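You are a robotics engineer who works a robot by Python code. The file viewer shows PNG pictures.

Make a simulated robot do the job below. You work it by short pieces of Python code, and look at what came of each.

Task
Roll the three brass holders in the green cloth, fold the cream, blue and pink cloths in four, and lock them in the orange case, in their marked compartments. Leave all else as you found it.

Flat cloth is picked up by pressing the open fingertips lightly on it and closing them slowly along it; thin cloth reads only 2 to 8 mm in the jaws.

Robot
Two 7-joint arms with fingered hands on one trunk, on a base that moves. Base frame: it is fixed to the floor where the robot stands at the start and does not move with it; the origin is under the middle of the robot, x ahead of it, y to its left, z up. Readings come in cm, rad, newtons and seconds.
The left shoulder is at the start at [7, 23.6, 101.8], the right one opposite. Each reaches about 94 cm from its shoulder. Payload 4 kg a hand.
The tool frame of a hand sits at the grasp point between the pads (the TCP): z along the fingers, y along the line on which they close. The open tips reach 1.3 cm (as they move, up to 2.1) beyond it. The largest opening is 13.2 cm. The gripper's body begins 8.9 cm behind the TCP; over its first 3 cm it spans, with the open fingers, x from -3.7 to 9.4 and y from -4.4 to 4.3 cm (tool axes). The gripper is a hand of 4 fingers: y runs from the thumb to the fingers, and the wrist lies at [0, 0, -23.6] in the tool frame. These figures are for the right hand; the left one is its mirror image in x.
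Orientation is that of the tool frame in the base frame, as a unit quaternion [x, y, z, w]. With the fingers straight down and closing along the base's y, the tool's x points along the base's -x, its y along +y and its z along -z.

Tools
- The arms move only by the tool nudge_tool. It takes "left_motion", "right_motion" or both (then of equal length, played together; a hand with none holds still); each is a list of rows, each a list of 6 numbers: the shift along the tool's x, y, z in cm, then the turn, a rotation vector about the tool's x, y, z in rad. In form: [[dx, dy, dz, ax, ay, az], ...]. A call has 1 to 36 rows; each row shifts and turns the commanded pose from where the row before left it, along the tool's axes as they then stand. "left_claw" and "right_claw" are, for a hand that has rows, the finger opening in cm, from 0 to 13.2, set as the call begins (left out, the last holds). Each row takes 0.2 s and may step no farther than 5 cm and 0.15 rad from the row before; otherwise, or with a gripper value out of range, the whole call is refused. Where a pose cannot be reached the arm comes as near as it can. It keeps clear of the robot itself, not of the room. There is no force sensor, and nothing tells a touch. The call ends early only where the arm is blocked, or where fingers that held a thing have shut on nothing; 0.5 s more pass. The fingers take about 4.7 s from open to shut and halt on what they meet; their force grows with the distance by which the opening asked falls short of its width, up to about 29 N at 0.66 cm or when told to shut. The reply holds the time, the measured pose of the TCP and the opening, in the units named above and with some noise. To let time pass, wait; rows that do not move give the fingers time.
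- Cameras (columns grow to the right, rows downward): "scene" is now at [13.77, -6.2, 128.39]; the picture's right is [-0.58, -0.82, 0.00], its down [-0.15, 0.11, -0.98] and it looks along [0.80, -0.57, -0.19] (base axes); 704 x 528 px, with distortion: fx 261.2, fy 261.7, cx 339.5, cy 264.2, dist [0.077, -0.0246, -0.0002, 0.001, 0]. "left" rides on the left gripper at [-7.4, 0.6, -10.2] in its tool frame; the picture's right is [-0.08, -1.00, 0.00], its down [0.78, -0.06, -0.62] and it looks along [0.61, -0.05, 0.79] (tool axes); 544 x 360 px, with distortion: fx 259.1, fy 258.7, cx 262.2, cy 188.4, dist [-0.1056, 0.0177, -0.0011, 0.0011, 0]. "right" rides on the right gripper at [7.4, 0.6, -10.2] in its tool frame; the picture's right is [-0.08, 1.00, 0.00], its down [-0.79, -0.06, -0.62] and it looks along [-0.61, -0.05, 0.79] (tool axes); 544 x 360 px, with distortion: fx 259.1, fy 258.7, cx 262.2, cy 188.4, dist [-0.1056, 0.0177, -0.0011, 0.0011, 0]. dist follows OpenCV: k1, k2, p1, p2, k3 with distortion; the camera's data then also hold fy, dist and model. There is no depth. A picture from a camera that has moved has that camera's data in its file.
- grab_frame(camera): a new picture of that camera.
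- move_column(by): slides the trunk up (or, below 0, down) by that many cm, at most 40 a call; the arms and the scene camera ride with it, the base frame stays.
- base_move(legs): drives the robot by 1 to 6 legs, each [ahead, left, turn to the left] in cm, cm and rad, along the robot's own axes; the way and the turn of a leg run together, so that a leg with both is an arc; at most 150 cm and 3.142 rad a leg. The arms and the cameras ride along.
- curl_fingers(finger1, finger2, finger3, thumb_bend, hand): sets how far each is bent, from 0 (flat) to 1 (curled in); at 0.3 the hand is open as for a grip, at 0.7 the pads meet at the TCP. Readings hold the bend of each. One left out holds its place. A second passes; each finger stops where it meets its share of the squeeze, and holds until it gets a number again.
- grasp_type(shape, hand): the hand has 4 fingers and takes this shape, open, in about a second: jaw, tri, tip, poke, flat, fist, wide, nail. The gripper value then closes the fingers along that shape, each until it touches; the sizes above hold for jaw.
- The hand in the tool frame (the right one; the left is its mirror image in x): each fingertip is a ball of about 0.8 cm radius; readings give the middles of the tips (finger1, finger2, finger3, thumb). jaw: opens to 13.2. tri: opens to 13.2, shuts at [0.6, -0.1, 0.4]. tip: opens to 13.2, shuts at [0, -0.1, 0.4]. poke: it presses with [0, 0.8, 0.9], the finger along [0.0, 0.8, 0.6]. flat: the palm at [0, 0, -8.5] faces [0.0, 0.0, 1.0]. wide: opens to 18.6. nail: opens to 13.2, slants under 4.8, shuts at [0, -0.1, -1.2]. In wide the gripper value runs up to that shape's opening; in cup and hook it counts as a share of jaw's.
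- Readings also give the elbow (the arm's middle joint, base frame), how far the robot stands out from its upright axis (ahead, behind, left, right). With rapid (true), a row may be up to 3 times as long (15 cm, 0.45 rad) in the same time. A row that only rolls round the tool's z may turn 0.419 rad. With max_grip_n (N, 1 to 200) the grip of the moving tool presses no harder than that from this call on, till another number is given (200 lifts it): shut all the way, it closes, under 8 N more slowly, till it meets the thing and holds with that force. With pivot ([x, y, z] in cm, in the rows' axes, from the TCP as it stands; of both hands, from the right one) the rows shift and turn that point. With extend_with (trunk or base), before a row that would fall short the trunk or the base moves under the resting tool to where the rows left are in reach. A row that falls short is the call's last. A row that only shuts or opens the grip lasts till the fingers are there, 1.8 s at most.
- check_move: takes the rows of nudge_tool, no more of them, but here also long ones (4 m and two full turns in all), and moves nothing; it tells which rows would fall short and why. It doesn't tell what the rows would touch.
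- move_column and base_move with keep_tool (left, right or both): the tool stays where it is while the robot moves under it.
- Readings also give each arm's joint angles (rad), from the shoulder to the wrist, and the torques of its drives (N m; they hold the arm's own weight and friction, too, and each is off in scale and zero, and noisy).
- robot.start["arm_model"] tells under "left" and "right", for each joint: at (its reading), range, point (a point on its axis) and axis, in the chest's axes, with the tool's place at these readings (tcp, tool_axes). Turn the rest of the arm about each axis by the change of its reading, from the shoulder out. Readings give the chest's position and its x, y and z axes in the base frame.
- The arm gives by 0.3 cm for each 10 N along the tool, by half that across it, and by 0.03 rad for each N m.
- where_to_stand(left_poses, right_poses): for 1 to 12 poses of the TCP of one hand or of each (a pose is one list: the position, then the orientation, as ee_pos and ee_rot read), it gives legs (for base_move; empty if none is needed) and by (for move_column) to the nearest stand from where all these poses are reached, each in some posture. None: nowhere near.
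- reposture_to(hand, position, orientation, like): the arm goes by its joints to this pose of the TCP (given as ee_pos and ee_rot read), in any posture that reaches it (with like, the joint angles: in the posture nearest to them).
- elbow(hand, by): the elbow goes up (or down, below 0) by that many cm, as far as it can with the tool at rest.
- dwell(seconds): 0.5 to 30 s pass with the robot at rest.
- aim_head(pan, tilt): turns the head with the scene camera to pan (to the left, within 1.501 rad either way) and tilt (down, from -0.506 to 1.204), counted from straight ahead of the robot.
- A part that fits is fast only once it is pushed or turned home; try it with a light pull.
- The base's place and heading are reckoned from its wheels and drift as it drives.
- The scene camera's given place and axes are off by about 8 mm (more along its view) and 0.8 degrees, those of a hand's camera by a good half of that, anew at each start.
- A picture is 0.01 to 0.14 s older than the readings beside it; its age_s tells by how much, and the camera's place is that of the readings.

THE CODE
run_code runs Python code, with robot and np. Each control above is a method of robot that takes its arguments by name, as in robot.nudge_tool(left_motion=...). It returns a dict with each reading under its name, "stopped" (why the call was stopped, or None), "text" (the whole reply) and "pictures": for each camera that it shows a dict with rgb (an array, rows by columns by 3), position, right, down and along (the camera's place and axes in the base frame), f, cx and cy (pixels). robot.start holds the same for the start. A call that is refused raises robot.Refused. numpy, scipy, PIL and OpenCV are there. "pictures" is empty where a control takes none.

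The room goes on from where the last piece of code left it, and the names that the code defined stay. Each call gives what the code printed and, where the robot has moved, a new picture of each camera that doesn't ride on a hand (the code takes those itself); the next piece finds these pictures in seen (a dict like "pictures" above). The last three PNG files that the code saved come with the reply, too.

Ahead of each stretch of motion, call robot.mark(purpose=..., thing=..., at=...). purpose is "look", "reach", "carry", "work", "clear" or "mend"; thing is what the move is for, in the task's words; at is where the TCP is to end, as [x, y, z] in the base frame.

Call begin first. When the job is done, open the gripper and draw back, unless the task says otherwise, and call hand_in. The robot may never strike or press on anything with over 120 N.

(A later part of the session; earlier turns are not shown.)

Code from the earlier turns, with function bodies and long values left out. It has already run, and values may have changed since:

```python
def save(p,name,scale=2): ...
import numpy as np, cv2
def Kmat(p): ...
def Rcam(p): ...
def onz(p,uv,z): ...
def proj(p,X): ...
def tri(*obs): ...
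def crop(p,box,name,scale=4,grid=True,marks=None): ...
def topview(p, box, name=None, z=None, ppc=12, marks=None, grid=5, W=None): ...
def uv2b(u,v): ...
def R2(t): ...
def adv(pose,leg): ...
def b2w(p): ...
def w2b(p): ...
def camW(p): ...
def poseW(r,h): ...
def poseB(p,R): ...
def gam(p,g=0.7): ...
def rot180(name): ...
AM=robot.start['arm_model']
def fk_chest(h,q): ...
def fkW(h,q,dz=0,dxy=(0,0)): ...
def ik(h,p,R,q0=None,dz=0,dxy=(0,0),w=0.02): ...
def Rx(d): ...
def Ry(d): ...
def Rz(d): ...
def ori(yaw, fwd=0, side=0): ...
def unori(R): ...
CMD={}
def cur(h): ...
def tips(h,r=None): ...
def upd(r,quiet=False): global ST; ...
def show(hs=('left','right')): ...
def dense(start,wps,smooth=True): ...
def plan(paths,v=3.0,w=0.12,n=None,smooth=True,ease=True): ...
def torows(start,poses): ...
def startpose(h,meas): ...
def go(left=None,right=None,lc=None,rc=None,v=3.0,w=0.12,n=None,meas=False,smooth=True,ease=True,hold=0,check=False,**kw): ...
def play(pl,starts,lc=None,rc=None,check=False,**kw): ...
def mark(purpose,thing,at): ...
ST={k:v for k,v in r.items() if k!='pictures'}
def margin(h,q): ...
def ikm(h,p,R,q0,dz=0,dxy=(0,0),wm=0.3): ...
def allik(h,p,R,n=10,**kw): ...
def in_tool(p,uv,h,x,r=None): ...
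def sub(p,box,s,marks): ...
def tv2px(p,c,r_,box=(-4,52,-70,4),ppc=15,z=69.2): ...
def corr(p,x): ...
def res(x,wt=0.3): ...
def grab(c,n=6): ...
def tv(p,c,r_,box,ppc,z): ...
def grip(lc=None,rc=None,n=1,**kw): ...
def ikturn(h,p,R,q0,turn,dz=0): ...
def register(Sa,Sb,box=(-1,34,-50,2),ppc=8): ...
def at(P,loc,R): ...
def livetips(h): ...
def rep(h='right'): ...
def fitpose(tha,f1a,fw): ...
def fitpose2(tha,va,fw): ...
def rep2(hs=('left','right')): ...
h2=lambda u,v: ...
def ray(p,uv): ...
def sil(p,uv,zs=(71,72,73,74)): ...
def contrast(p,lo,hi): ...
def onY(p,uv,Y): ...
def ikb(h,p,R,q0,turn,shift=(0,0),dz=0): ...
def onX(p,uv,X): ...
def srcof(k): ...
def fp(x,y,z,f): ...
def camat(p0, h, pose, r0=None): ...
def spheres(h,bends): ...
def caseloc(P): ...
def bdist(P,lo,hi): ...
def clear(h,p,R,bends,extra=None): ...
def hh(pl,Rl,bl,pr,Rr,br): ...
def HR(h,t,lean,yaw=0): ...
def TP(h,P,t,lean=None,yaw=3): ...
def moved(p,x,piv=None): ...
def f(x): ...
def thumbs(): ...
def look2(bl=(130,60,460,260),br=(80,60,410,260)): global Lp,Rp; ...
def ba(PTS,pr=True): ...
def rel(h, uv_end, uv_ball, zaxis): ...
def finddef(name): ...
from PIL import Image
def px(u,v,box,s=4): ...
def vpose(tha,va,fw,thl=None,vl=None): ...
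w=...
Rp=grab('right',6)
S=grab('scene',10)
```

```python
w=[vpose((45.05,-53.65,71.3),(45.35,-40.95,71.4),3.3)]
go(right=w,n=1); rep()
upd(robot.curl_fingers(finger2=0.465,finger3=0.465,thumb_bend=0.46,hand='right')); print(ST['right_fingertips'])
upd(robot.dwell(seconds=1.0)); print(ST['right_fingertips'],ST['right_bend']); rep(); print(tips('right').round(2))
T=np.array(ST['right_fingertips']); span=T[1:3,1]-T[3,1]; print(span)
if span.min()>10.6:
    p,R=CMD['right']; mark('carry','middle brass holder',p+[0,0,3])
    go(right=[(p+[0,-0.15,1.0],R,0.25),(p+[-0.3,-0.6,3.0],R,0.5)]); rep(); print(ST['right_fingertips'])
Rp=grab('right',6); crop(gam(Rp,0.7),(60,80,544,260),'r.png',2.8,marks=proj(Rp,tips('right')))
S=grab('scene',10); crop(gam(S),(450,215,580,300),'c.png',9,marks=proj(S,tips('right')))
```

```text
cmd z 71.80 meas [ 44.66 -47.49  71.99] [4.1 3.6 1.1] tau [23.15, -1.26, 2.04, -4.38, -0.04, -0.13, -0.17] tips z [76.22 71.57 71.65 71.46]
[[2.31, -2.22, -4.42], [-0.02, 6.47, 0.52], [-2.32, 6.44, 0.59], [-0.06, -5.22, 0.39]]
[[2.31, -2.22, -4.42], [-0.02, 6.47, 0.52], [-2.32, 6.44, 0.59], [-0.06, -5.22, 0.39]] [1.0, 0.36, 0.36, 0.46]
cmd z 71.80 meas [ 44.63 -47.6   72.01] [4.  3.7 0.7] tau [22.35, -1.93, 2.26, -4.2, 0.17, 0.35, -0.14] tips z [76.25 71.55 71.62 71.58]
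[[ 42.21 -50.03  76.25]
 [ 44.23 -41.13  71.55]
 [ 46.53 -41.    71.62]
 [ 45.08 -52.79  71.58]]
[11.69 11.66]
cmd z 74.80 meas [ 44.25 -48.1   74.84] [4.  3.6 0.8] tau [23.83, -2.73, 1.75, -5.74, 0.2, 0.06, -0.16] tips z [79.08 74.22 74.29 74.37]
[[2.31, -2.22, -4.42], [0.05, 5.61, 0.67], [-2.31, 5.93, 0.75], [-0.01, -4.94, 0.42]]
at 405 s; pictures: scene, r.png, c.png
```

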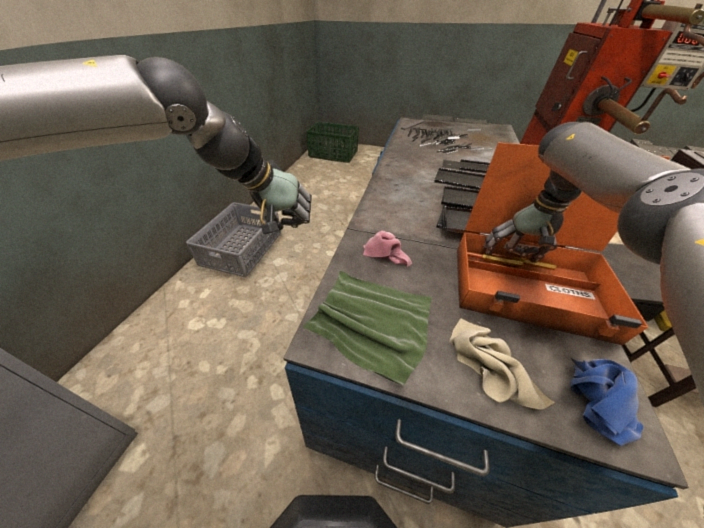

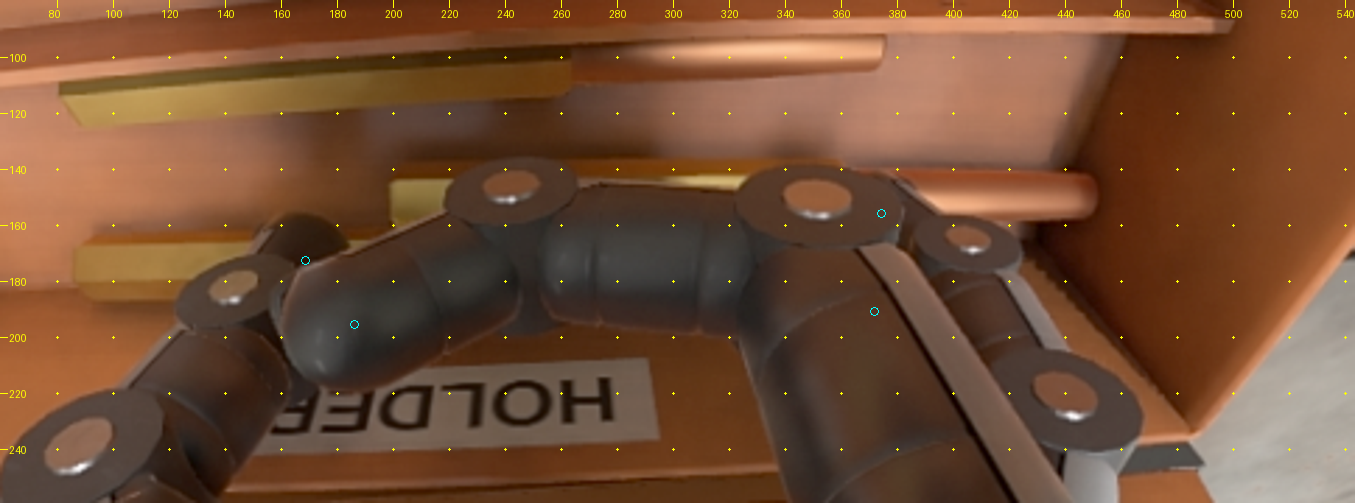

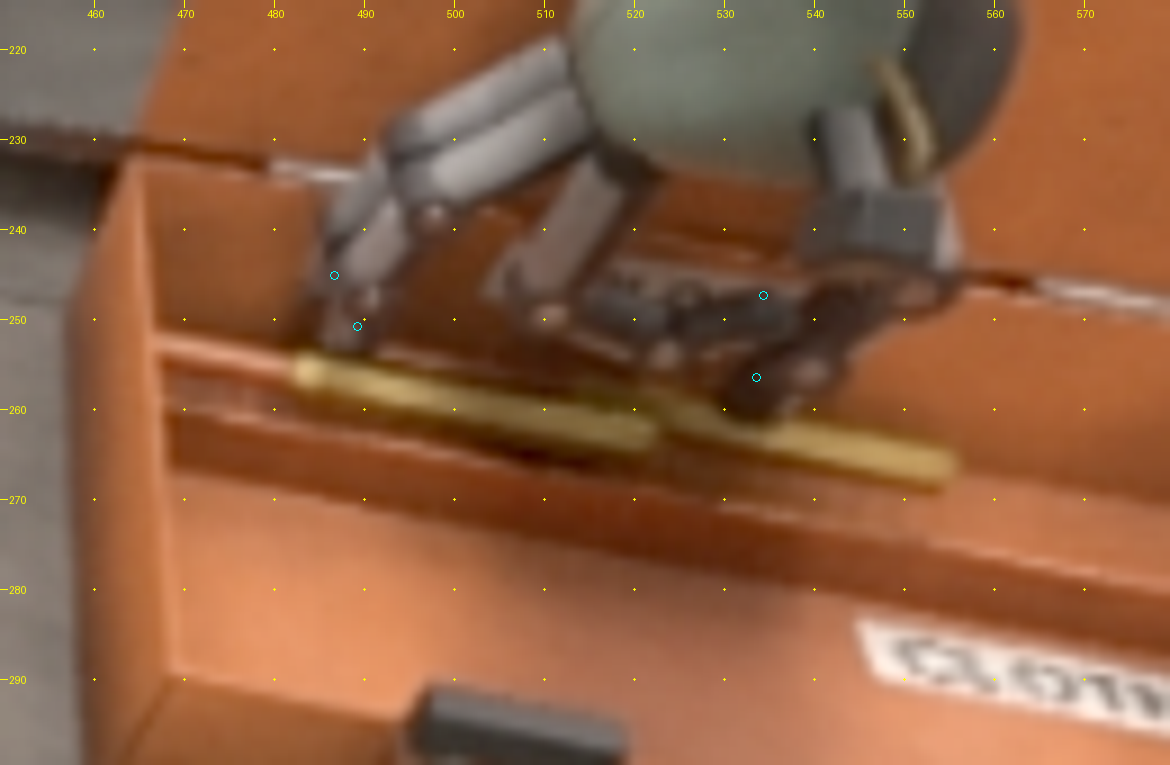

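```python
mark('mend','middle brass holder, re-seat the grip',[44.6,-47.5,71.9])
upd(robot.curl_fingers(finger2=0.37,finger3=0.37,thumb_bend=0.40,hand='right')); print(ST['right_fingertips'])
Rp=grab('right',6)
print('rod',onz(Rp,(447,149.5),71.35).round(2),onz(Rp,(400,149),71.35).round(2),'brass end top edge',onz(Rp,(198.5,144.5),72.15).round(2),'junction',onz(Rp,(360,137.5),71.35).round(2))
VL=np.array([-1.16,6.28,0.52]); THL=np.array([0.03,-6.15,0.45])
w=[vpose((45.05,-53.55,72.7),(45.35,-41.15,72.8),3.3)+(0.8,),vpose((45.05,-53.55,71.4),(45.35,-41.15,71.55),3.3)+(0.4,)]
go(right=w); rep(); print(ST['right_fingertips'],tips('right').round(2))
if tips('right')[1:3,2].max()<72.0:
    upd(robot.curl_fingers(finger2=0.5,finger3=0.5,thumb_bend=0.53,hand='right')); print(ST['right_fingertips'])
    upd(robot.dwell(seconds=1.5)); print(ST['right_fingertips'],ST['right_bend']); rep(); print(tips('right').round(2))
    T=np.array(ST['right_fingertips']); span=T[1:3,1]-T[3,1]; print(span)
Rp=grab('right',6); crop(gam(Rp,0.7),(60,80,544,260),'r.png',2.8,marks=proj(Rp,tips('right')))
S=grab('scene',10); crop(gam(S),(450,215,580,300),'c.png',9,marks=proj(S,tips('right')))
```

```text
[[2.31, -2.22, -4.42], [-0.06, 6.23, 0.57], [-2.28, 6.16, 0.48], [-0.05, -5.98, 0.38]]
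rod [ 45.47 -36.25  71.35] [ 45.45 -39.55  71.35] brass end top edge [ 44.49 -51.96  72.15] junction [ 44.62 -42.39  71.35]
head pan, tilt: [0.002, 0.75]
Traceback (most recent call last):
  File "code183", line 7, in <module>
    go(right=w); rep(); print(ST['right_fingertips'],tips('right').round(2))
                 ~~~^^
  File "code52", line 7, in rep
    print('cmd z %.2f'%CMD[h][0][2],'meas',cur(h)[0],unori(cur(h)[1]),'tau',ST[h+'_joint torques'],'tips z',tips(h)[:,2])
                       ~~~^^^
KeyError: 'right'
at 408 s; pictures: scene
```

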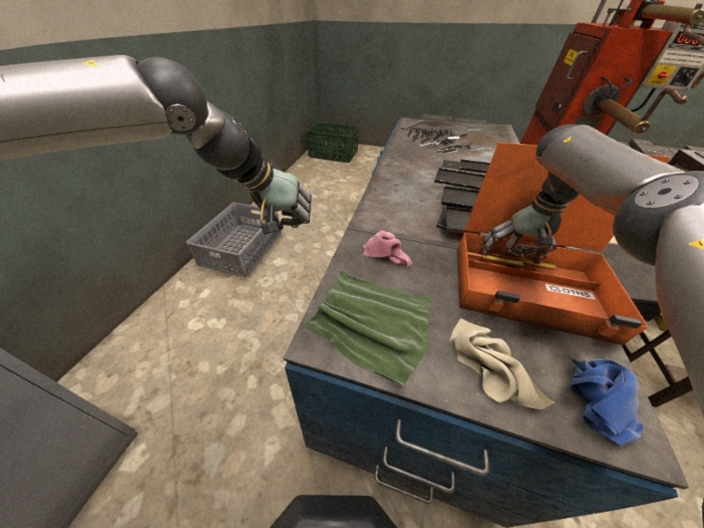

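```python
print(ST['text'][:600]); show(['right']); print(AM['right']['range'])
```

```text
time_s: 407.8
left_ee_pos: [47.81, -14.17, 88.12]
left_ee_rot: [0.749, 0.594, 0.294, 0.012]
left_grip_width: 5.7
left_shape: fingers
left_bend: [1.0, 1.0, 1.0, 0.31]
left_fingertips: [[-2.3, -2.29, -4.43], [-0.05, -2.21, -4.46], [2.38, -2.26, -4.43], [0.0, -7.19, 0.45]]
left_joint angles: [2.056, 0.632, -1.878, 1.702, -0.911, 0.204, 1.087]
left_joint torques: [20.87, -1.57, 9.86, -3.14, 1.2, -0.15, 0.01]
left_elbow: [10.01, -41.52, 114.29]
right_ee_pos: [102.23, -15.62, 74.44]
right_ee_rot: [-0.575, 0.818, 0.022, 0.023]
right_grip_width: 5.02
right_shape: fingers
right_bend: [1.0, 0.37, 0.37, 
right [ 44.32 -47.88  74.44] [4.  3.6 0.8] w 5.02 q [1.794, 0.412, -2.538, 0.487, -1.201, 0.848, 0.4] tau [24.86, -1.71, 2.04, -5.35, 0.1, -0.01, -0.14]
   tips [[41.9, -50.31, 78.68], [43.98, -41.65, 73.93], [46.19, -41.57, 74.16], [44.81, -53.83, 74.01]] bend [1.0, 0.37, 0.37, 0.42]
t 407.8 chest z 101.21
[[-1.15192, 2.96706], [-0.40143, 2.56563], [-2.56563, 2.56563], [0.03491, 2.51327], [-1.46608, 1.46608], [-2.00713, 2.00713], [-3.00197, 3.00197]]
at 408 s; pictures: none, as the robot has not moved
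```

```python
def vdown(tha,va,fws=(4,4.5,5,6),pre=()):
    for fw in fws:
        w=list(pre)+[vpose(np.r_[tha[:2],72.7],np.r_[va[:2],72.8],fw)+(0.8,),vpose(tha,va,fw)+(0.4,)]
        r=go(right=w,check=True,meas='right' not in CMD)
        if 'every row' in r['text']:
            go(right=w,meas='right' not in CMD); return fw
def vclose():
    upd(robot.curl_fingers(finger2=0.5,finger3=0.5,thumb_bend=0.53,hand='right')); print(ST['right_fingertips'])
    upd(robot.dwell(seconds=1.5)); print(ST['right_fingertips'],ST['right_bend']); rep(); print(tips('right').round(2))
    T=np.array(ST['right_fingertips']); span=T[1:3,1]-T[3,1]; print('span',span); return span
def vlook():
    global Rp,S
    Rp=grab('right',6); crop(gam(Rp,0.7),(60,80,544,260),'r.png',2.8,marks=proj(Rp,tips('right')))
    S=grab('scene',10); crop(gam(S),(450,215,580,300),'c.png',9,marks=proj(S,tips('right')))
THL=np.array([0.0,-5.95,0.42]); VL=np.array([-1.16,6.25,0.52])
print(vdown((45.0,-53.45,71.4),(45.4,-41.25,71.55)))
rep(); print(ST['right_fingertips'],tips('right').round(2))
if tips('right')[1:3,2].max()<72.0: vclose()
vlook()
```

```text
6 rows: every row is in reach
right fingertips at the last pose, as now bent (base frame): [[103.3, -18.5, 76.1], [96.3, -13.1, 71.4], [97.1, -10.9, 71.7], [107.7, -17.3, 71.4]]
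4
cmd z 71.90 meas [ 44.59 -47.59  72.02] [3.5 4.  1.3] tau [22.64, -1.53, 2.39, -4.74, -0.03, -0.28, -0.13] tips z [76.22 71.72 71.74 71.53]
[[2.31, -2.22, -4.42], [0.05, 6.29, 0.41], [-2.3, 6.33, 0.56], [-0.05, -5.98, 0.38]] [[ 42.12 -50.05  76.22]
 [ 44.18 -41.31  71.72]
 [ 46.53 -41.13  71.74]
 [ 45.03 -53.55  71.53]]
[[2.31, -2.22, -4.42], [0.05, 6.29, 0.41], [-2.3, 6.33, 0.56], [0.07, -4.44, 0.41]]
[[2.31, -2.22, -4.42], [0.05, 6.29, 0.41], [-2.3, 6.33, 0.56], [0.07, -4.44, 0.41]] [1.0, 0.37, 0.37, 0.48]
cmd z 71.90 meas [ 44.55 -47.87  72.06] [3.4 4.  0.9] tau [22.84, -4.02, 3.48, -3.33, 0.5, 0.88, -0.1] tips z [76.28 71.72 71.74 71.6 ]
[[ 42.07 -50.29  76.28]
 [ 44.16 -41.59  71.72]
 [ 46.51 -41.41  71.74]
 [ 44.77 -52.3   71.6 ]]
span [10.73 10.77]
at 412 s; pictures: scene, r.png, c.png
```

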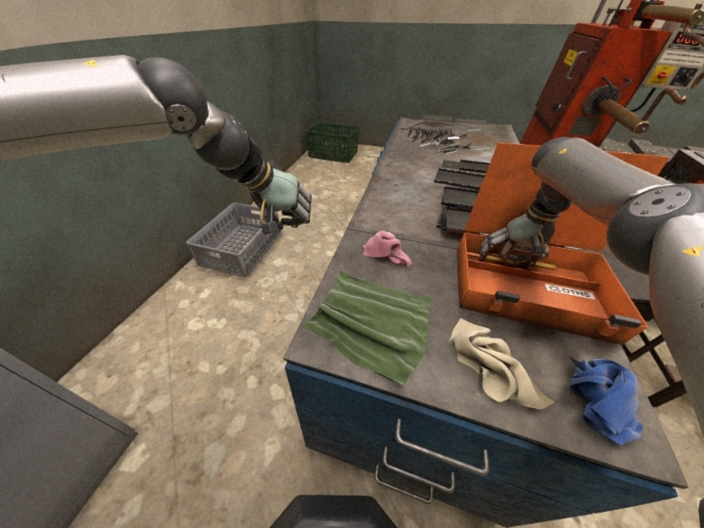

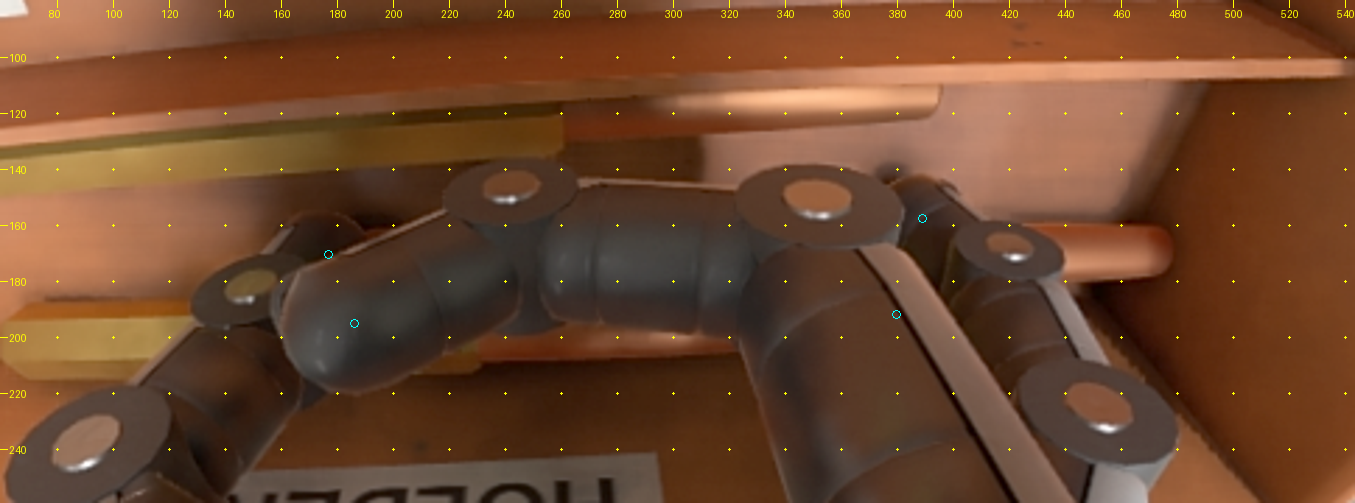

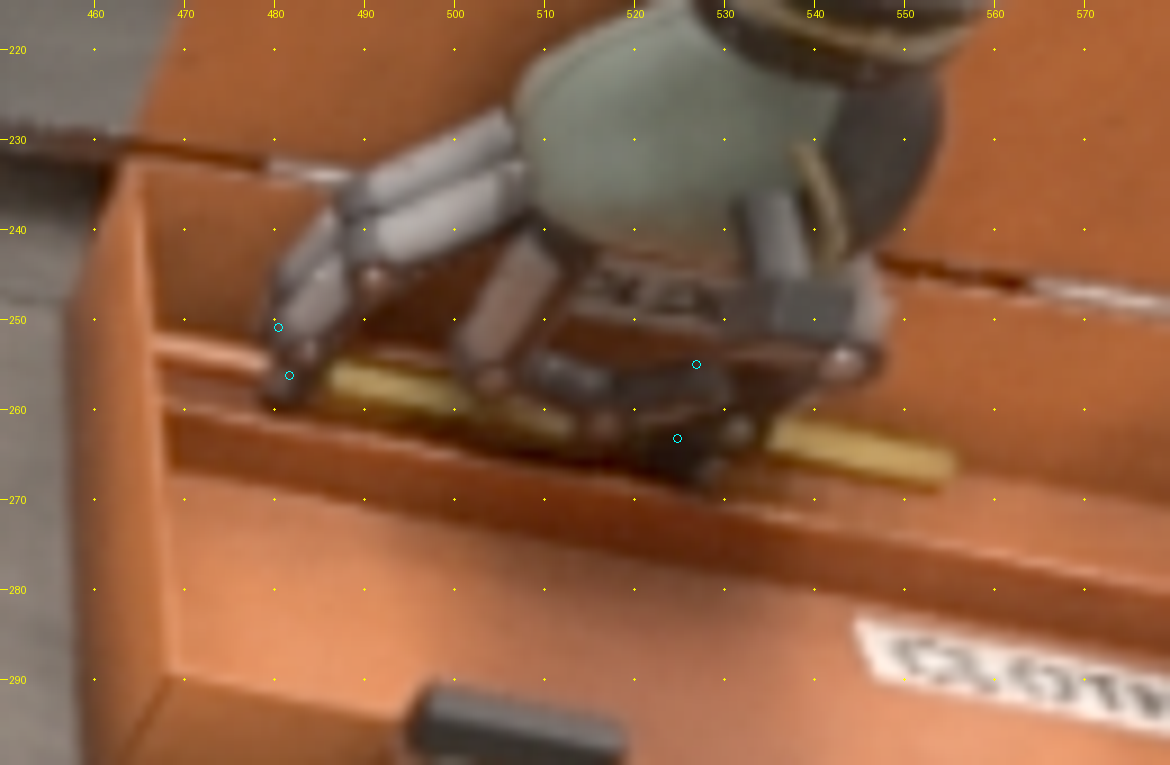

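```python
p,R=CMD['right']; mark('carry','middle brass holder',p+[0,-1,2.5])
go(right=[(p+[0,-1.0,0.1],R,0.25)],ease=False,hold=3); rep(); print(ST['right_fingertips'],ST['right_bend'])
T=np.array(ST['right_fingertips']); span=T[1:3,1]-T[3,1]; print(span)
if span.min()>10.3:
    p,R=CMD['right']; go(right=[(p+[0,0,0.9],R,0.25),(p+[-0.3,-0.2,2.6],R,0.5)]); rep(); print(ST['right_fingertips'],ST['right_bend'])
vlook()
```

```text
cmd z 72.00 meas [ 44.6  -48.52  72.1 ] [3.6 4.  0.9] tau [23.11, -0.45, 1.62, -4.73, -0.15, -0.33, -0.12] tips z [76.32 71.82 71.86 71.69]
[[2.31, -2.22, -4.42], [-0.07, 6.49, 0.36], [-2.32, 6.38, 0.48], [0.09, -4.34, 0.36]] [1.0, 0.36, 0.36, 0.49]
[10.83 10.72]
cmd z 74.60 meas [ 44.27 -48.99  74.65] [3.4 4.  0.8] tau [24.52, -4.68, 3.09, -5.04, 0.52, 0.76, -0.11] tips z [78.88 74.09 74.11 74.22]
[[2.31, -2.22, -4.42], [0.03, 5.64, 0.61], [-2.38, 5.29, 0.76], [0.09, -3.17, 0.39]] [1.0, 0.4, 0.42, 0.56]
at 416 s; pictures: scene, r.png, c.png
```

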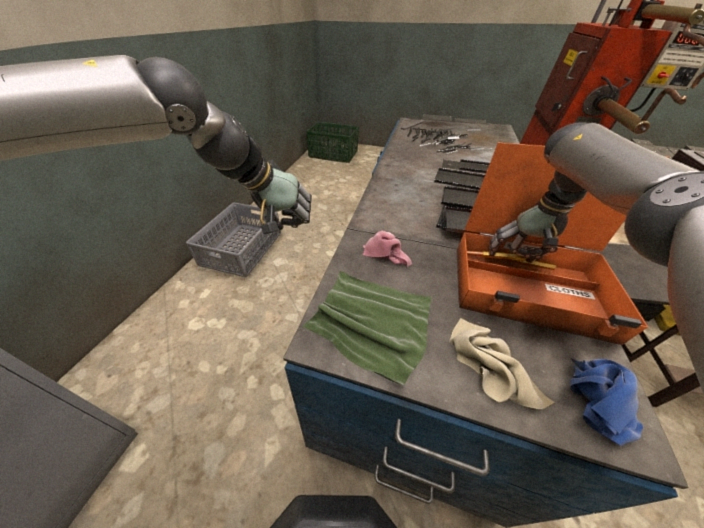

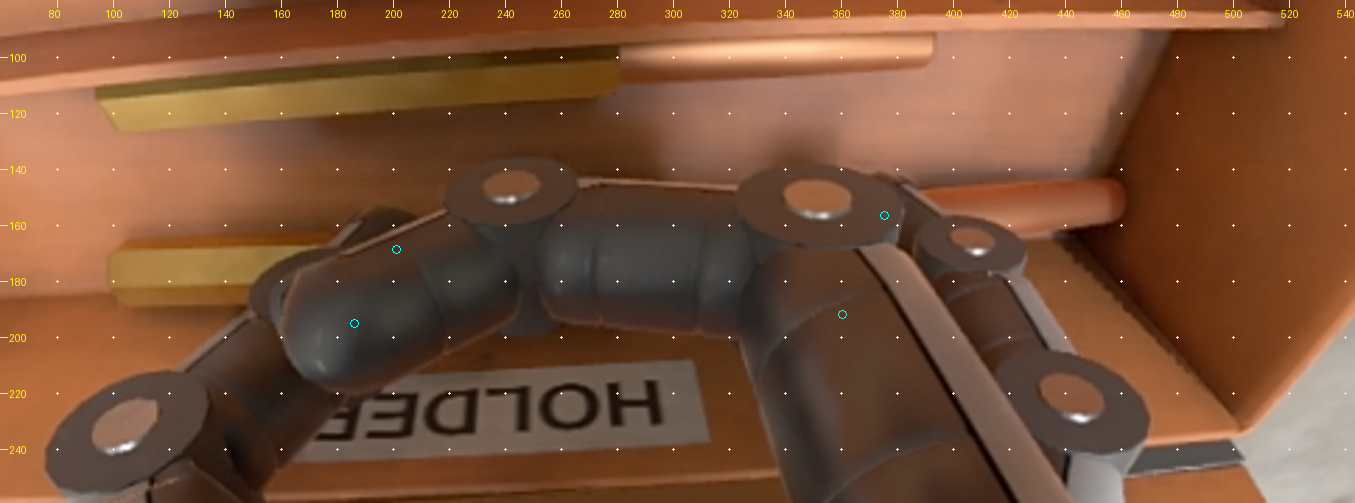

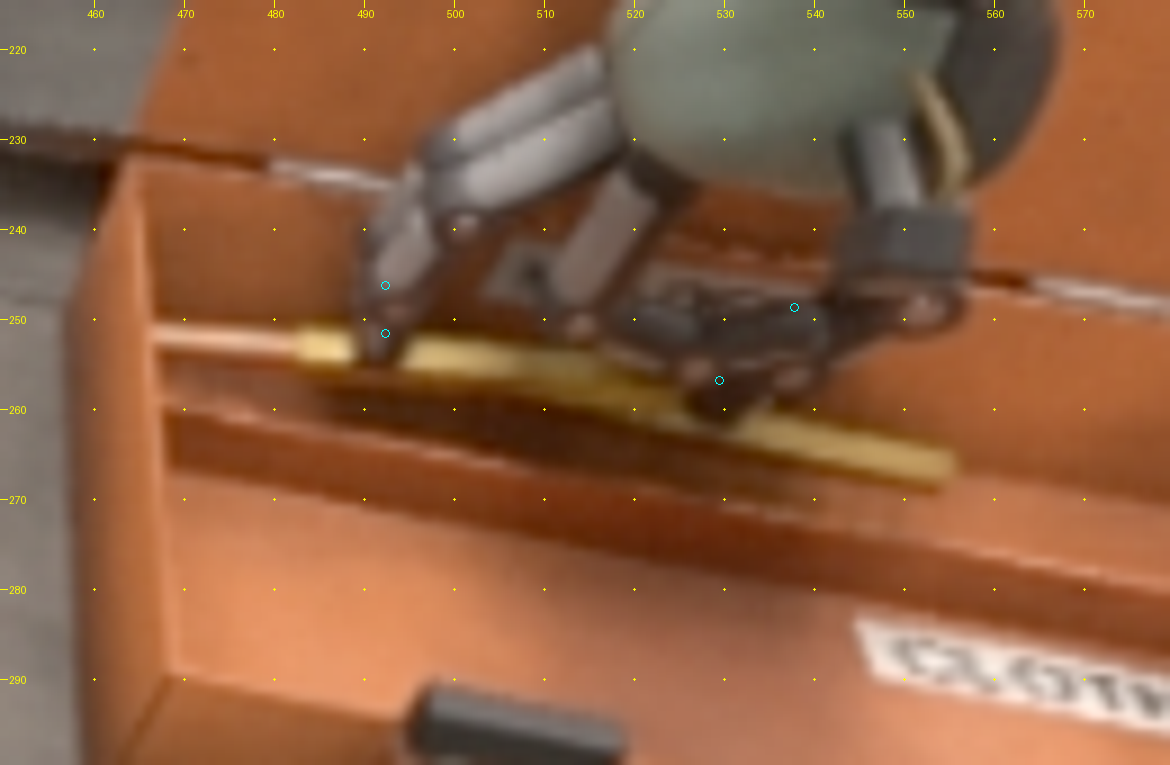

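```python
mark('mend','middle brass holder, set down and grip anew',[44.5,-45.2,72])
p,R=CMD['right']
go(right=[(p+[0.3,0.2,-2.35],R,0.6)]); rep()
upd(robot.curl_fingers(finger2=0.52,finger3=0.52,thumb_bend=0.40,hand='right')); print(ST['right_fingertips'])
p,R=CMD['right']
go(right=[(p+[0,0.0,1.9],R,0.7),(p+[0,2.0,2.1],R,1.0)])
upd(robot.curl_fingers(thumb_bend=0.24,hand='right')); print(ST['right_fingertips'],ST['right_bend']); rep()
vlook(); topview(gam(Rp,0.7),(38,50,-62,-34),'b.png',ppc=46,z=71.35,grid=1,marks=tips('right'))
```

```text
cmd z 72.25 meas [ 44.52 -48.97  72.99] [3.4 4.3 1.5] tau [17.19, -5.59, 4.1, -1.67, 1.06, 0.92, 0.02] tips z [77.17 72.51 72.6  72.56]
[[2.31, -2.22, -4.42], [0.03, 5.72, 0.53], [-2.34, 4.74, 0.5], [0.02, -6.05, 0.27]]
[[2.31, -2.22, -4.42], [0.04, 5.55, 0.46], [-2.29, 5.06, 0.6], [-0.03, -7.11, 0.52]] [1.0, 0.41, 0.44, 0.33]
cmd z 74.35 meas [ 44.61 -46.59  74.31] [3.5 4.  0.8] tau [24.48, -1.81, 1.88, -5.19, 0.16, 0.0, -0.14] tips z [78.54 73.9  73.92 73.72]
at 421 s; pictures: scene, r.png, c.png, b.png
```

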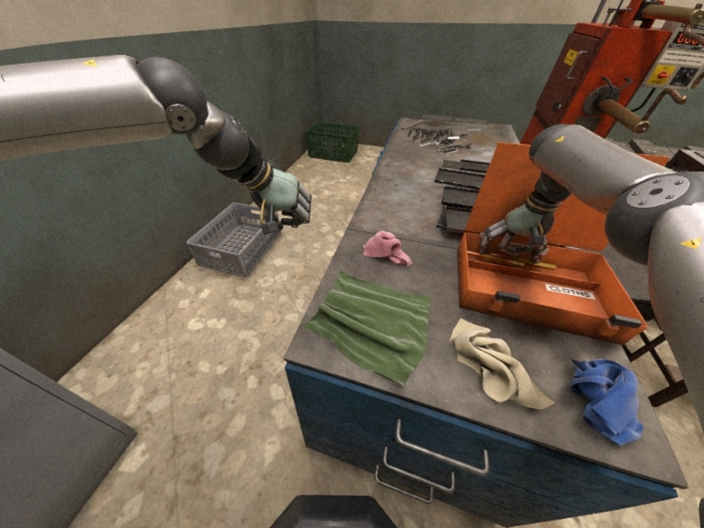

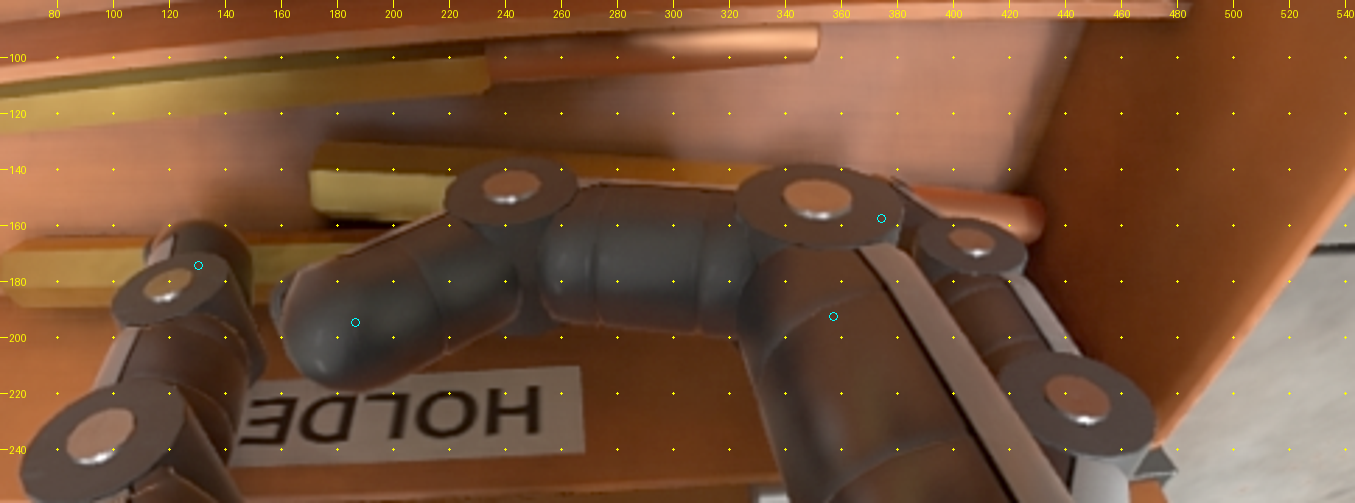

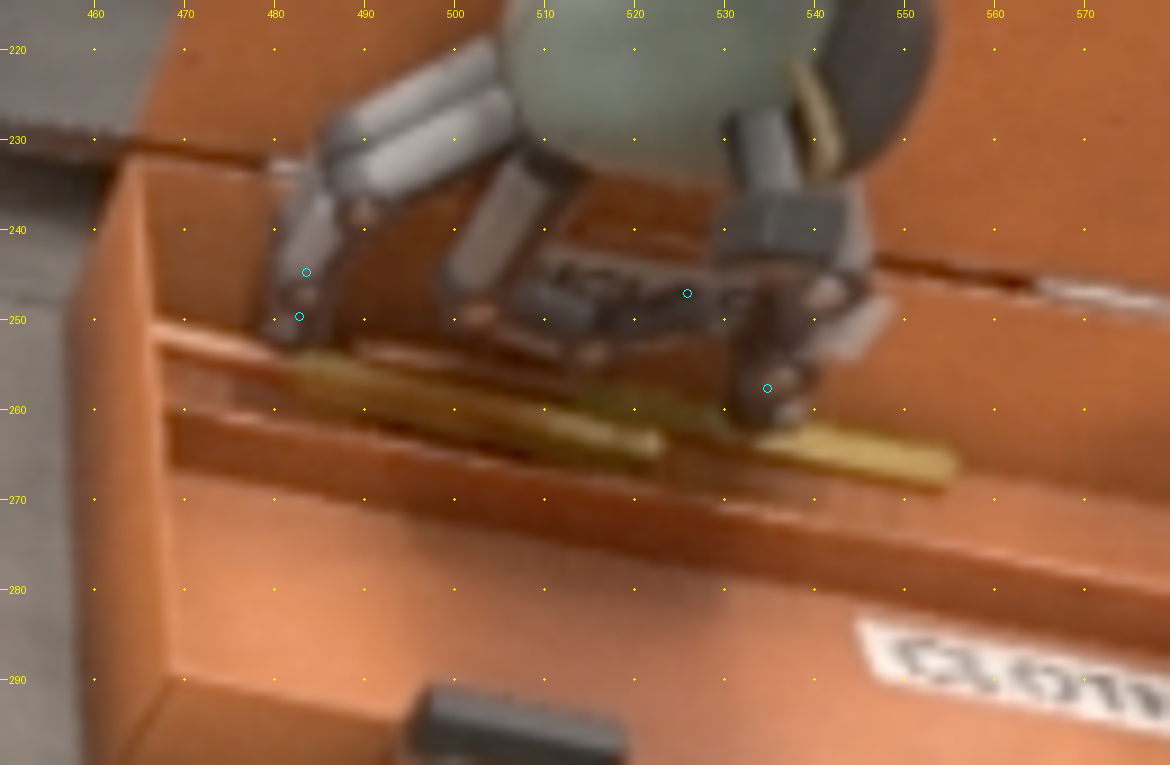

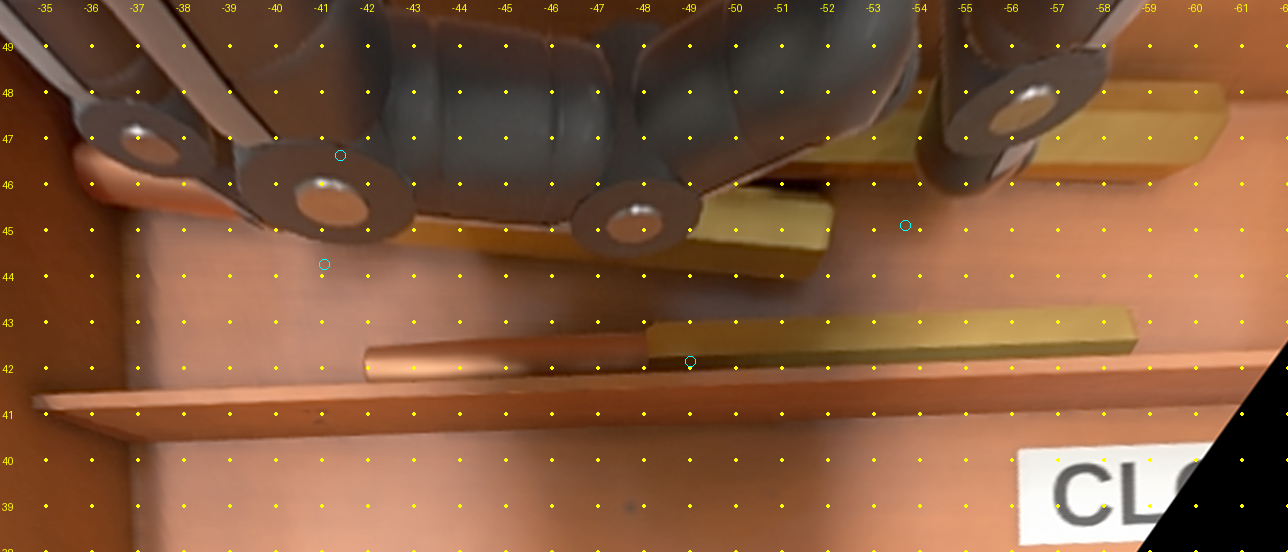

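```python
def toolpose(p):
    # tool pose from the raw camera pose, using the present relation camera-tool
    pr,Rr=cur('right'); C=lambda q: np.array([q['right'],q['down'],q['along']]).T
    Rct=C(Rp).T@Rr; pct=C(Rp).T@(pr-np.array(Rp['position']))
    return np.array(p['position'])+C(p)@pct, C(p)@Rct
for n in ('R38','R39','R40','R41','R42'):
    p,R=toolpose(globals()[n]); print(n,p.round(2),unori(R),'V',(p+R@[-1.15,5.9,0.5]).round(2),'th',(p+R@[0,-6.0,0.4]).round(2))
ims=[gam(globals()[n],0.7)['rgb'][100:250,80:520] for n in ('R39','R40','R41','R42')]
Image.fromarray(np.vstack(ims)).resize((440*3,600*3),Image.BICUBIC).crop((0,0,1320,1800)).save('a.png')
```

```text
R38 [ 42.97 -54.98  72.75] [-8.4  6.2 -2. ] V [ 45.01 -49.33  72.27] th [ 42.15 -60.93  72.46]
R39 [ 43.08 -55.04  72.22] [-8.6  6.3 -1.8] V [ 45.14 -49.39  71.77] th [ 42.24 -60.98  71.91]
R40 [ 43.07 -55.1   71.96] [-8.6  6.3 -1.6] V [ 45.14 -49.45  71.52] th [ 42.22 -61.05  71.63]
R41 [ 43.12 -54.96  75.26] [-8.5  7.1 -2.4] V [ 45.18 -49.32  74.77] th [ 42.29 -60.91  75.01]
R42 [ 12.27 -19.24  74.63] [ 5.2  6.2 -0.8] V [ 12.93 -13.26  74.12] th [ 12.85 -25.22  74.38]
at 421 s; pictures: a.png
```

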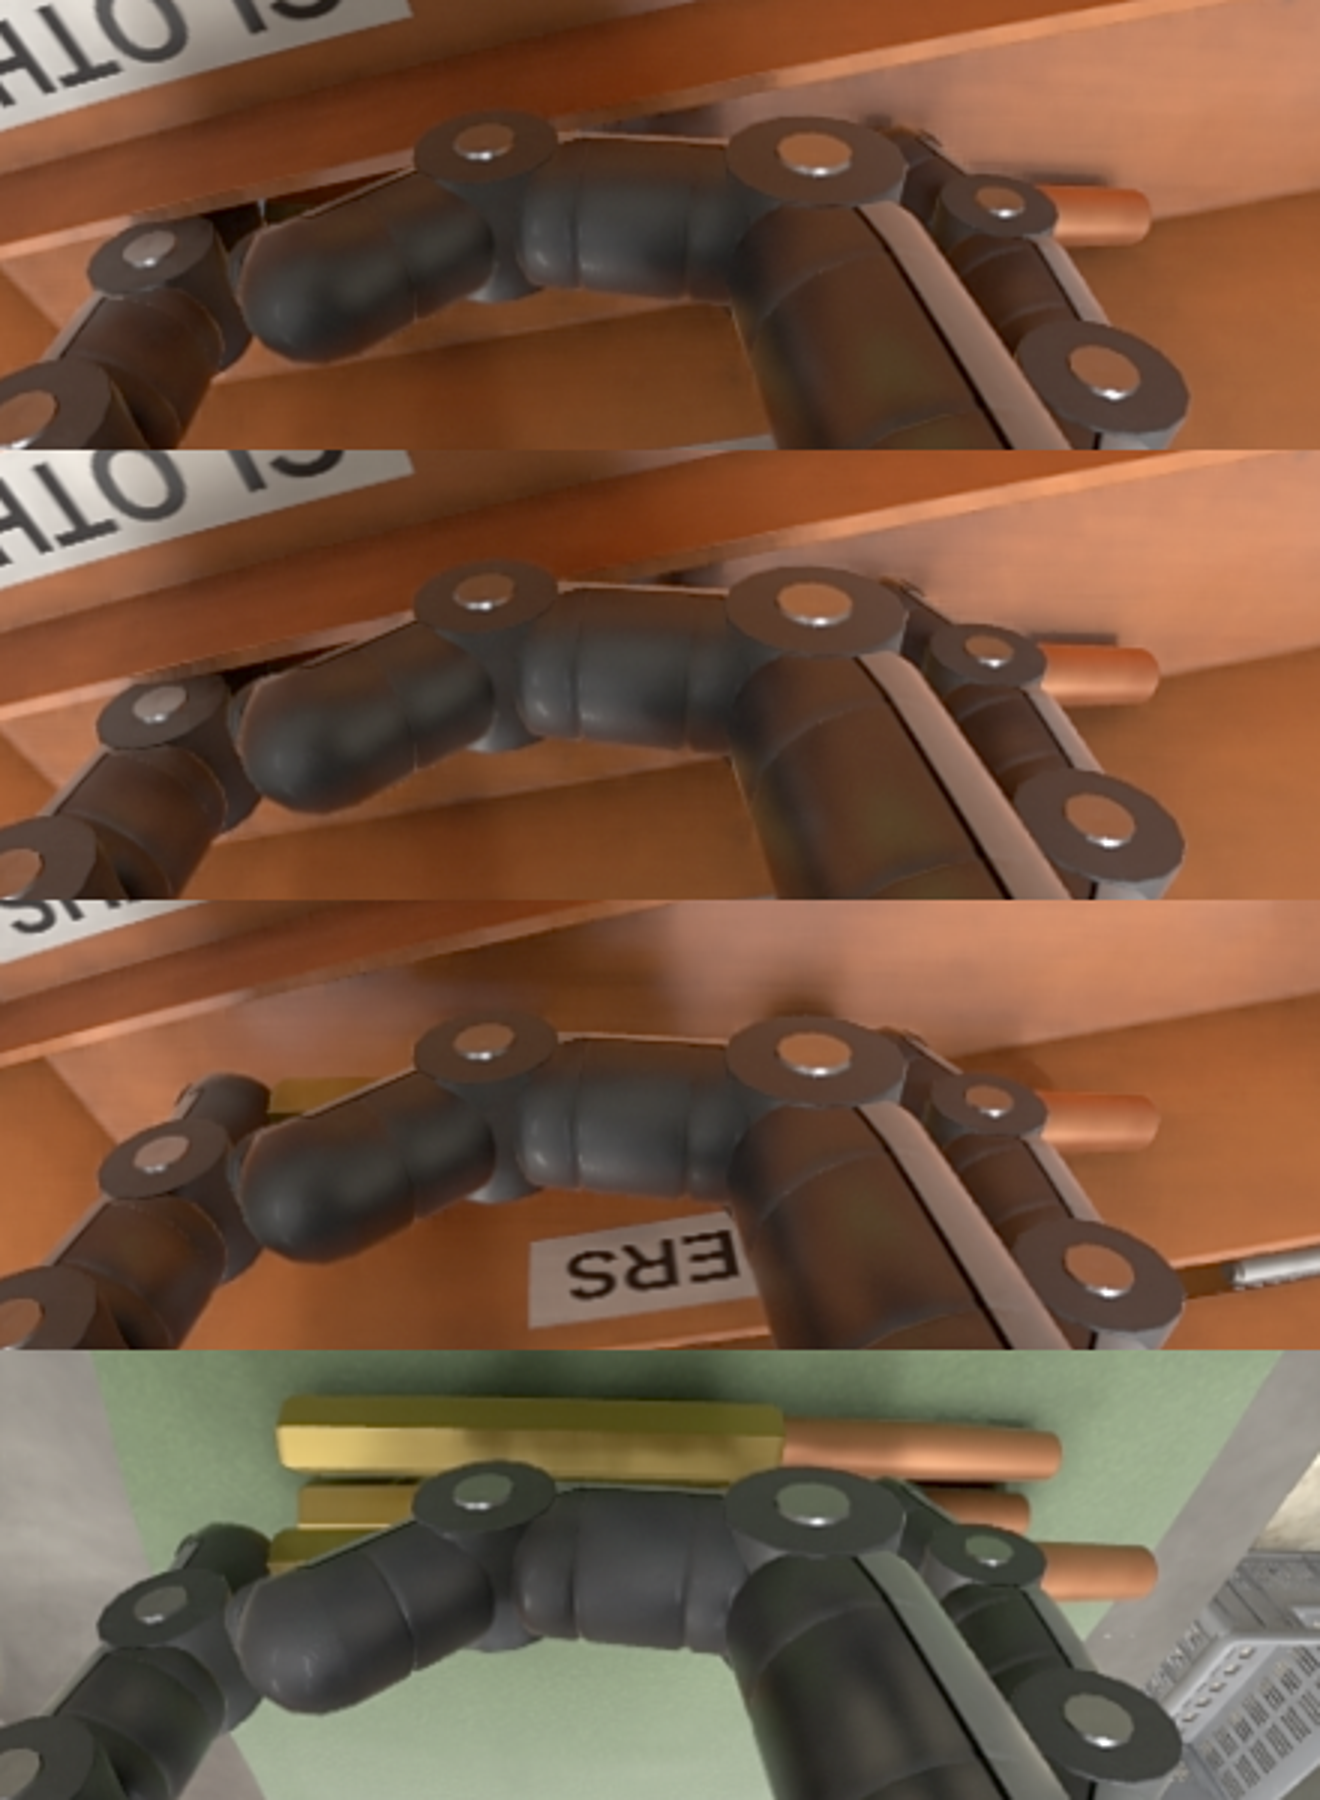

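```python
upd(robot.curl_fingers(finger2=0.39,finger3=0.39,thumb_bend=0.38,hand='right')); print(ST['right_fingertips'])
THL=np.array([0.0,-6.4,0.43]); VL=np.array([-1.15,5.95,0.52])
w=[vpose((44.8,-55.1,73.1),(45.35,-42.7,73.2),4.5)+(0.9,),vpose((44.75,-55.1,72.8),(45.1,-42.7,72.55),4.5)+(0.35,),vpose((44.7,-55.1,72.7),(44.45,-42.7,72.35),4.5)+(0.3,),vpose((44.7,-55.1,72.9),(44.5,-42.7,72.9),4.5)+(0.4,),vpose((44.7,-53.5,72.9),(44.5,-41.1,72.9),4.5)+(0.8,)]
r=go(right=w,check=True)
if 'every row' in r['text']: go(right=w); rep(); print(ST['right_fingertips'],tips('right').round(2))
vlook(); topview(gam(Rp,0.7),(38,50,-62,-34),'b.png',ppc=46,z=71.35,grid=1,marks=tips('right'))
```

```text
[[2.31, -2.22, -4.42], [0.04, 5.98, 0.68], [-2.33, 5.83, 0.64], [-0.05, -6.68, 0.36]]
10 rows: every row is in reach
right fingertips at the last pose, as now bent (base frame): [[102.8, -18.8, 77.5], [95.9, -13.8, 72.7], [96.6, -11.6, 72.9], [107.8, -17.6, 72.9]]
cmd z 73.33 meas [ 43.89 -47.18  73.31] [6.2 4.8 0.4] tau [24.21, -2.09, 2.98, -4.61, 0.2, 0.07, -0.15] tips z [77.53 72.62 72.86 72.91]
[[2.31, -2.22, -4.42], [0.04, 5.98, 0.68], [-2.33, 5.83, 0.64], [-0.02, -6.43, 0.41]] [[ 41.48 -49.67  77.53]
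 [ 43.26 -41.23  72.62]
 [ 45.62 -41.13  72.86]
 [ 44.64 -53.57  72.91]]
at 424 s; pictures: scene, r.png, c.png, b.png
```

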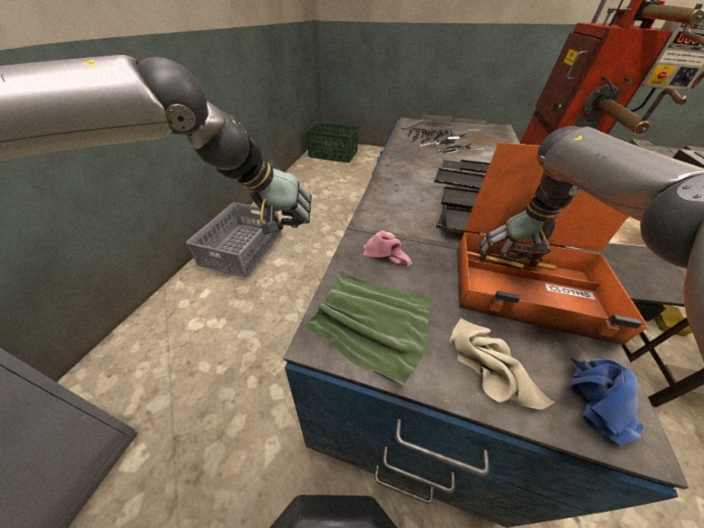

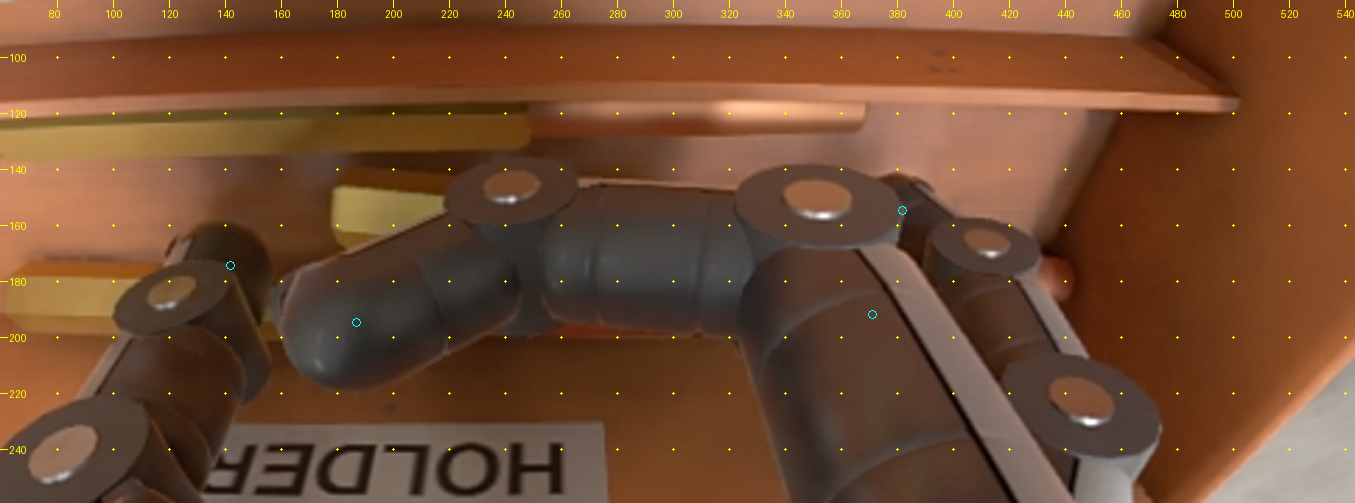

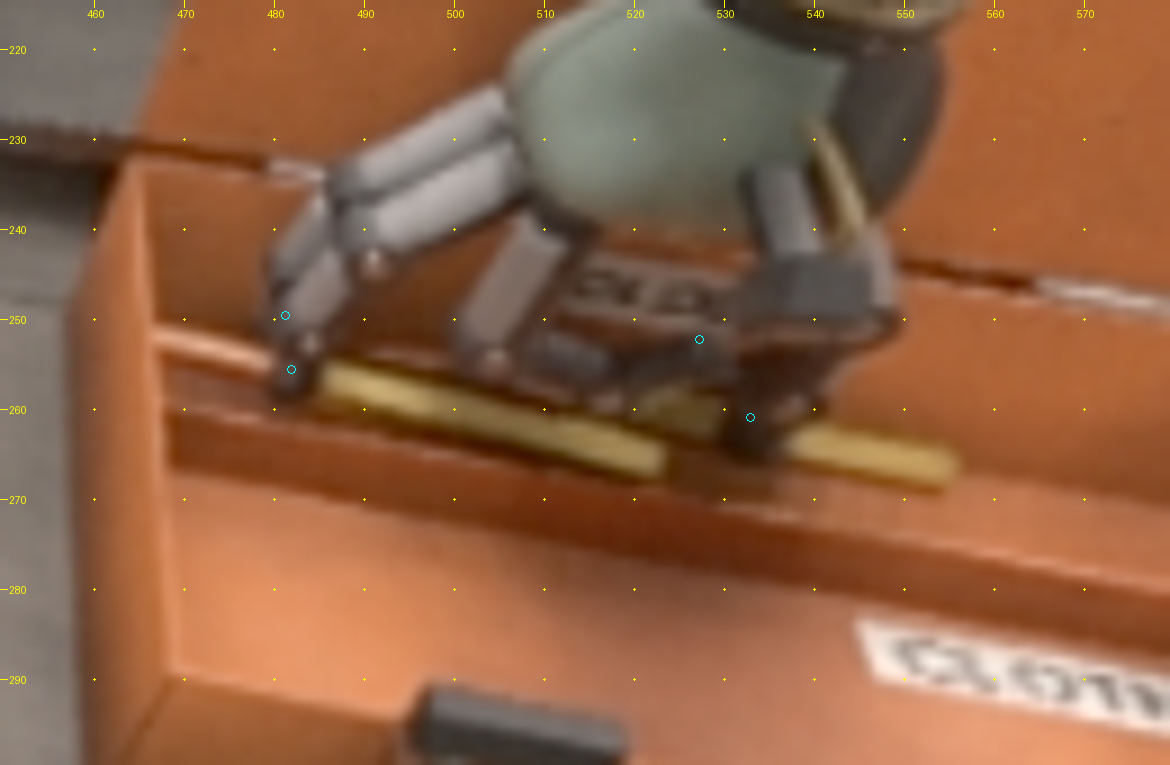

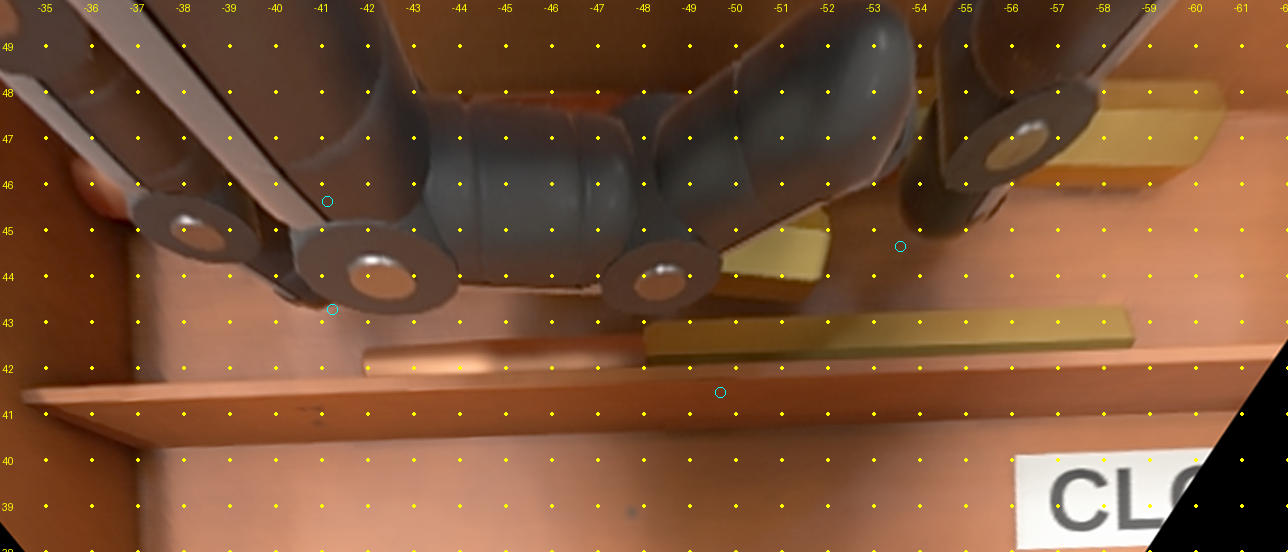

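```python
w=[vpose((44.2,-53.45,72.8),(45.35,-41.1,72.85),4.5)+(0.8,),vpose((44.15,-53.45,71.45),(45.35,-41.1,71.5),4.5)+(0.4,),vpose((44.1,-55.0,71.45),(44.85,-42.65,71.4),4.5)+(0.35,)]
r=go(right=w,check=True,smooth=False)
if 'every row' in r['text']: go(right=w,smooth=False); rep(); print(ST['right_fingertips'],tips('right').round(2))
vlook(); topview(gam(Rp,0.7),(38,50,-62,-34),'b.png',ppc=46,z=71.35,grid=1,marks=tips('right'))
```

```text
10 rows: every row is in reach
right fingertips at the last pose, as now bent (base frame): [[103.8, -19.6, 76.0], [97.3, -14.1, 71.2], [98.2, -12.0, 71.4], [108.8, -18.7, 71.4]]
cmd z 71.85 meas [ 43.93 -48.56  71.98] [1.9 4.6 0.4] tau [21.34, -0.94, 1.93, -4.45, -0.05, -0.49, -0.1] tips z [76.19 71.55 71.55 71.55]
[[2.31, -2.22, -4.42], [-0.05, 5.82, 0.46], [-2.33, 5.83, 0.64], [-0.02, -6.43, 0.41]] [[ 41.35 -50.88  76.19]
 [ 43.83 -42.74  71.55]
 [ 46.12 -42.66  71.55]
 [ 44.19 -54.98  71.55]]
at 427 s; pictures: scene, r.png, c.png, b.png
```

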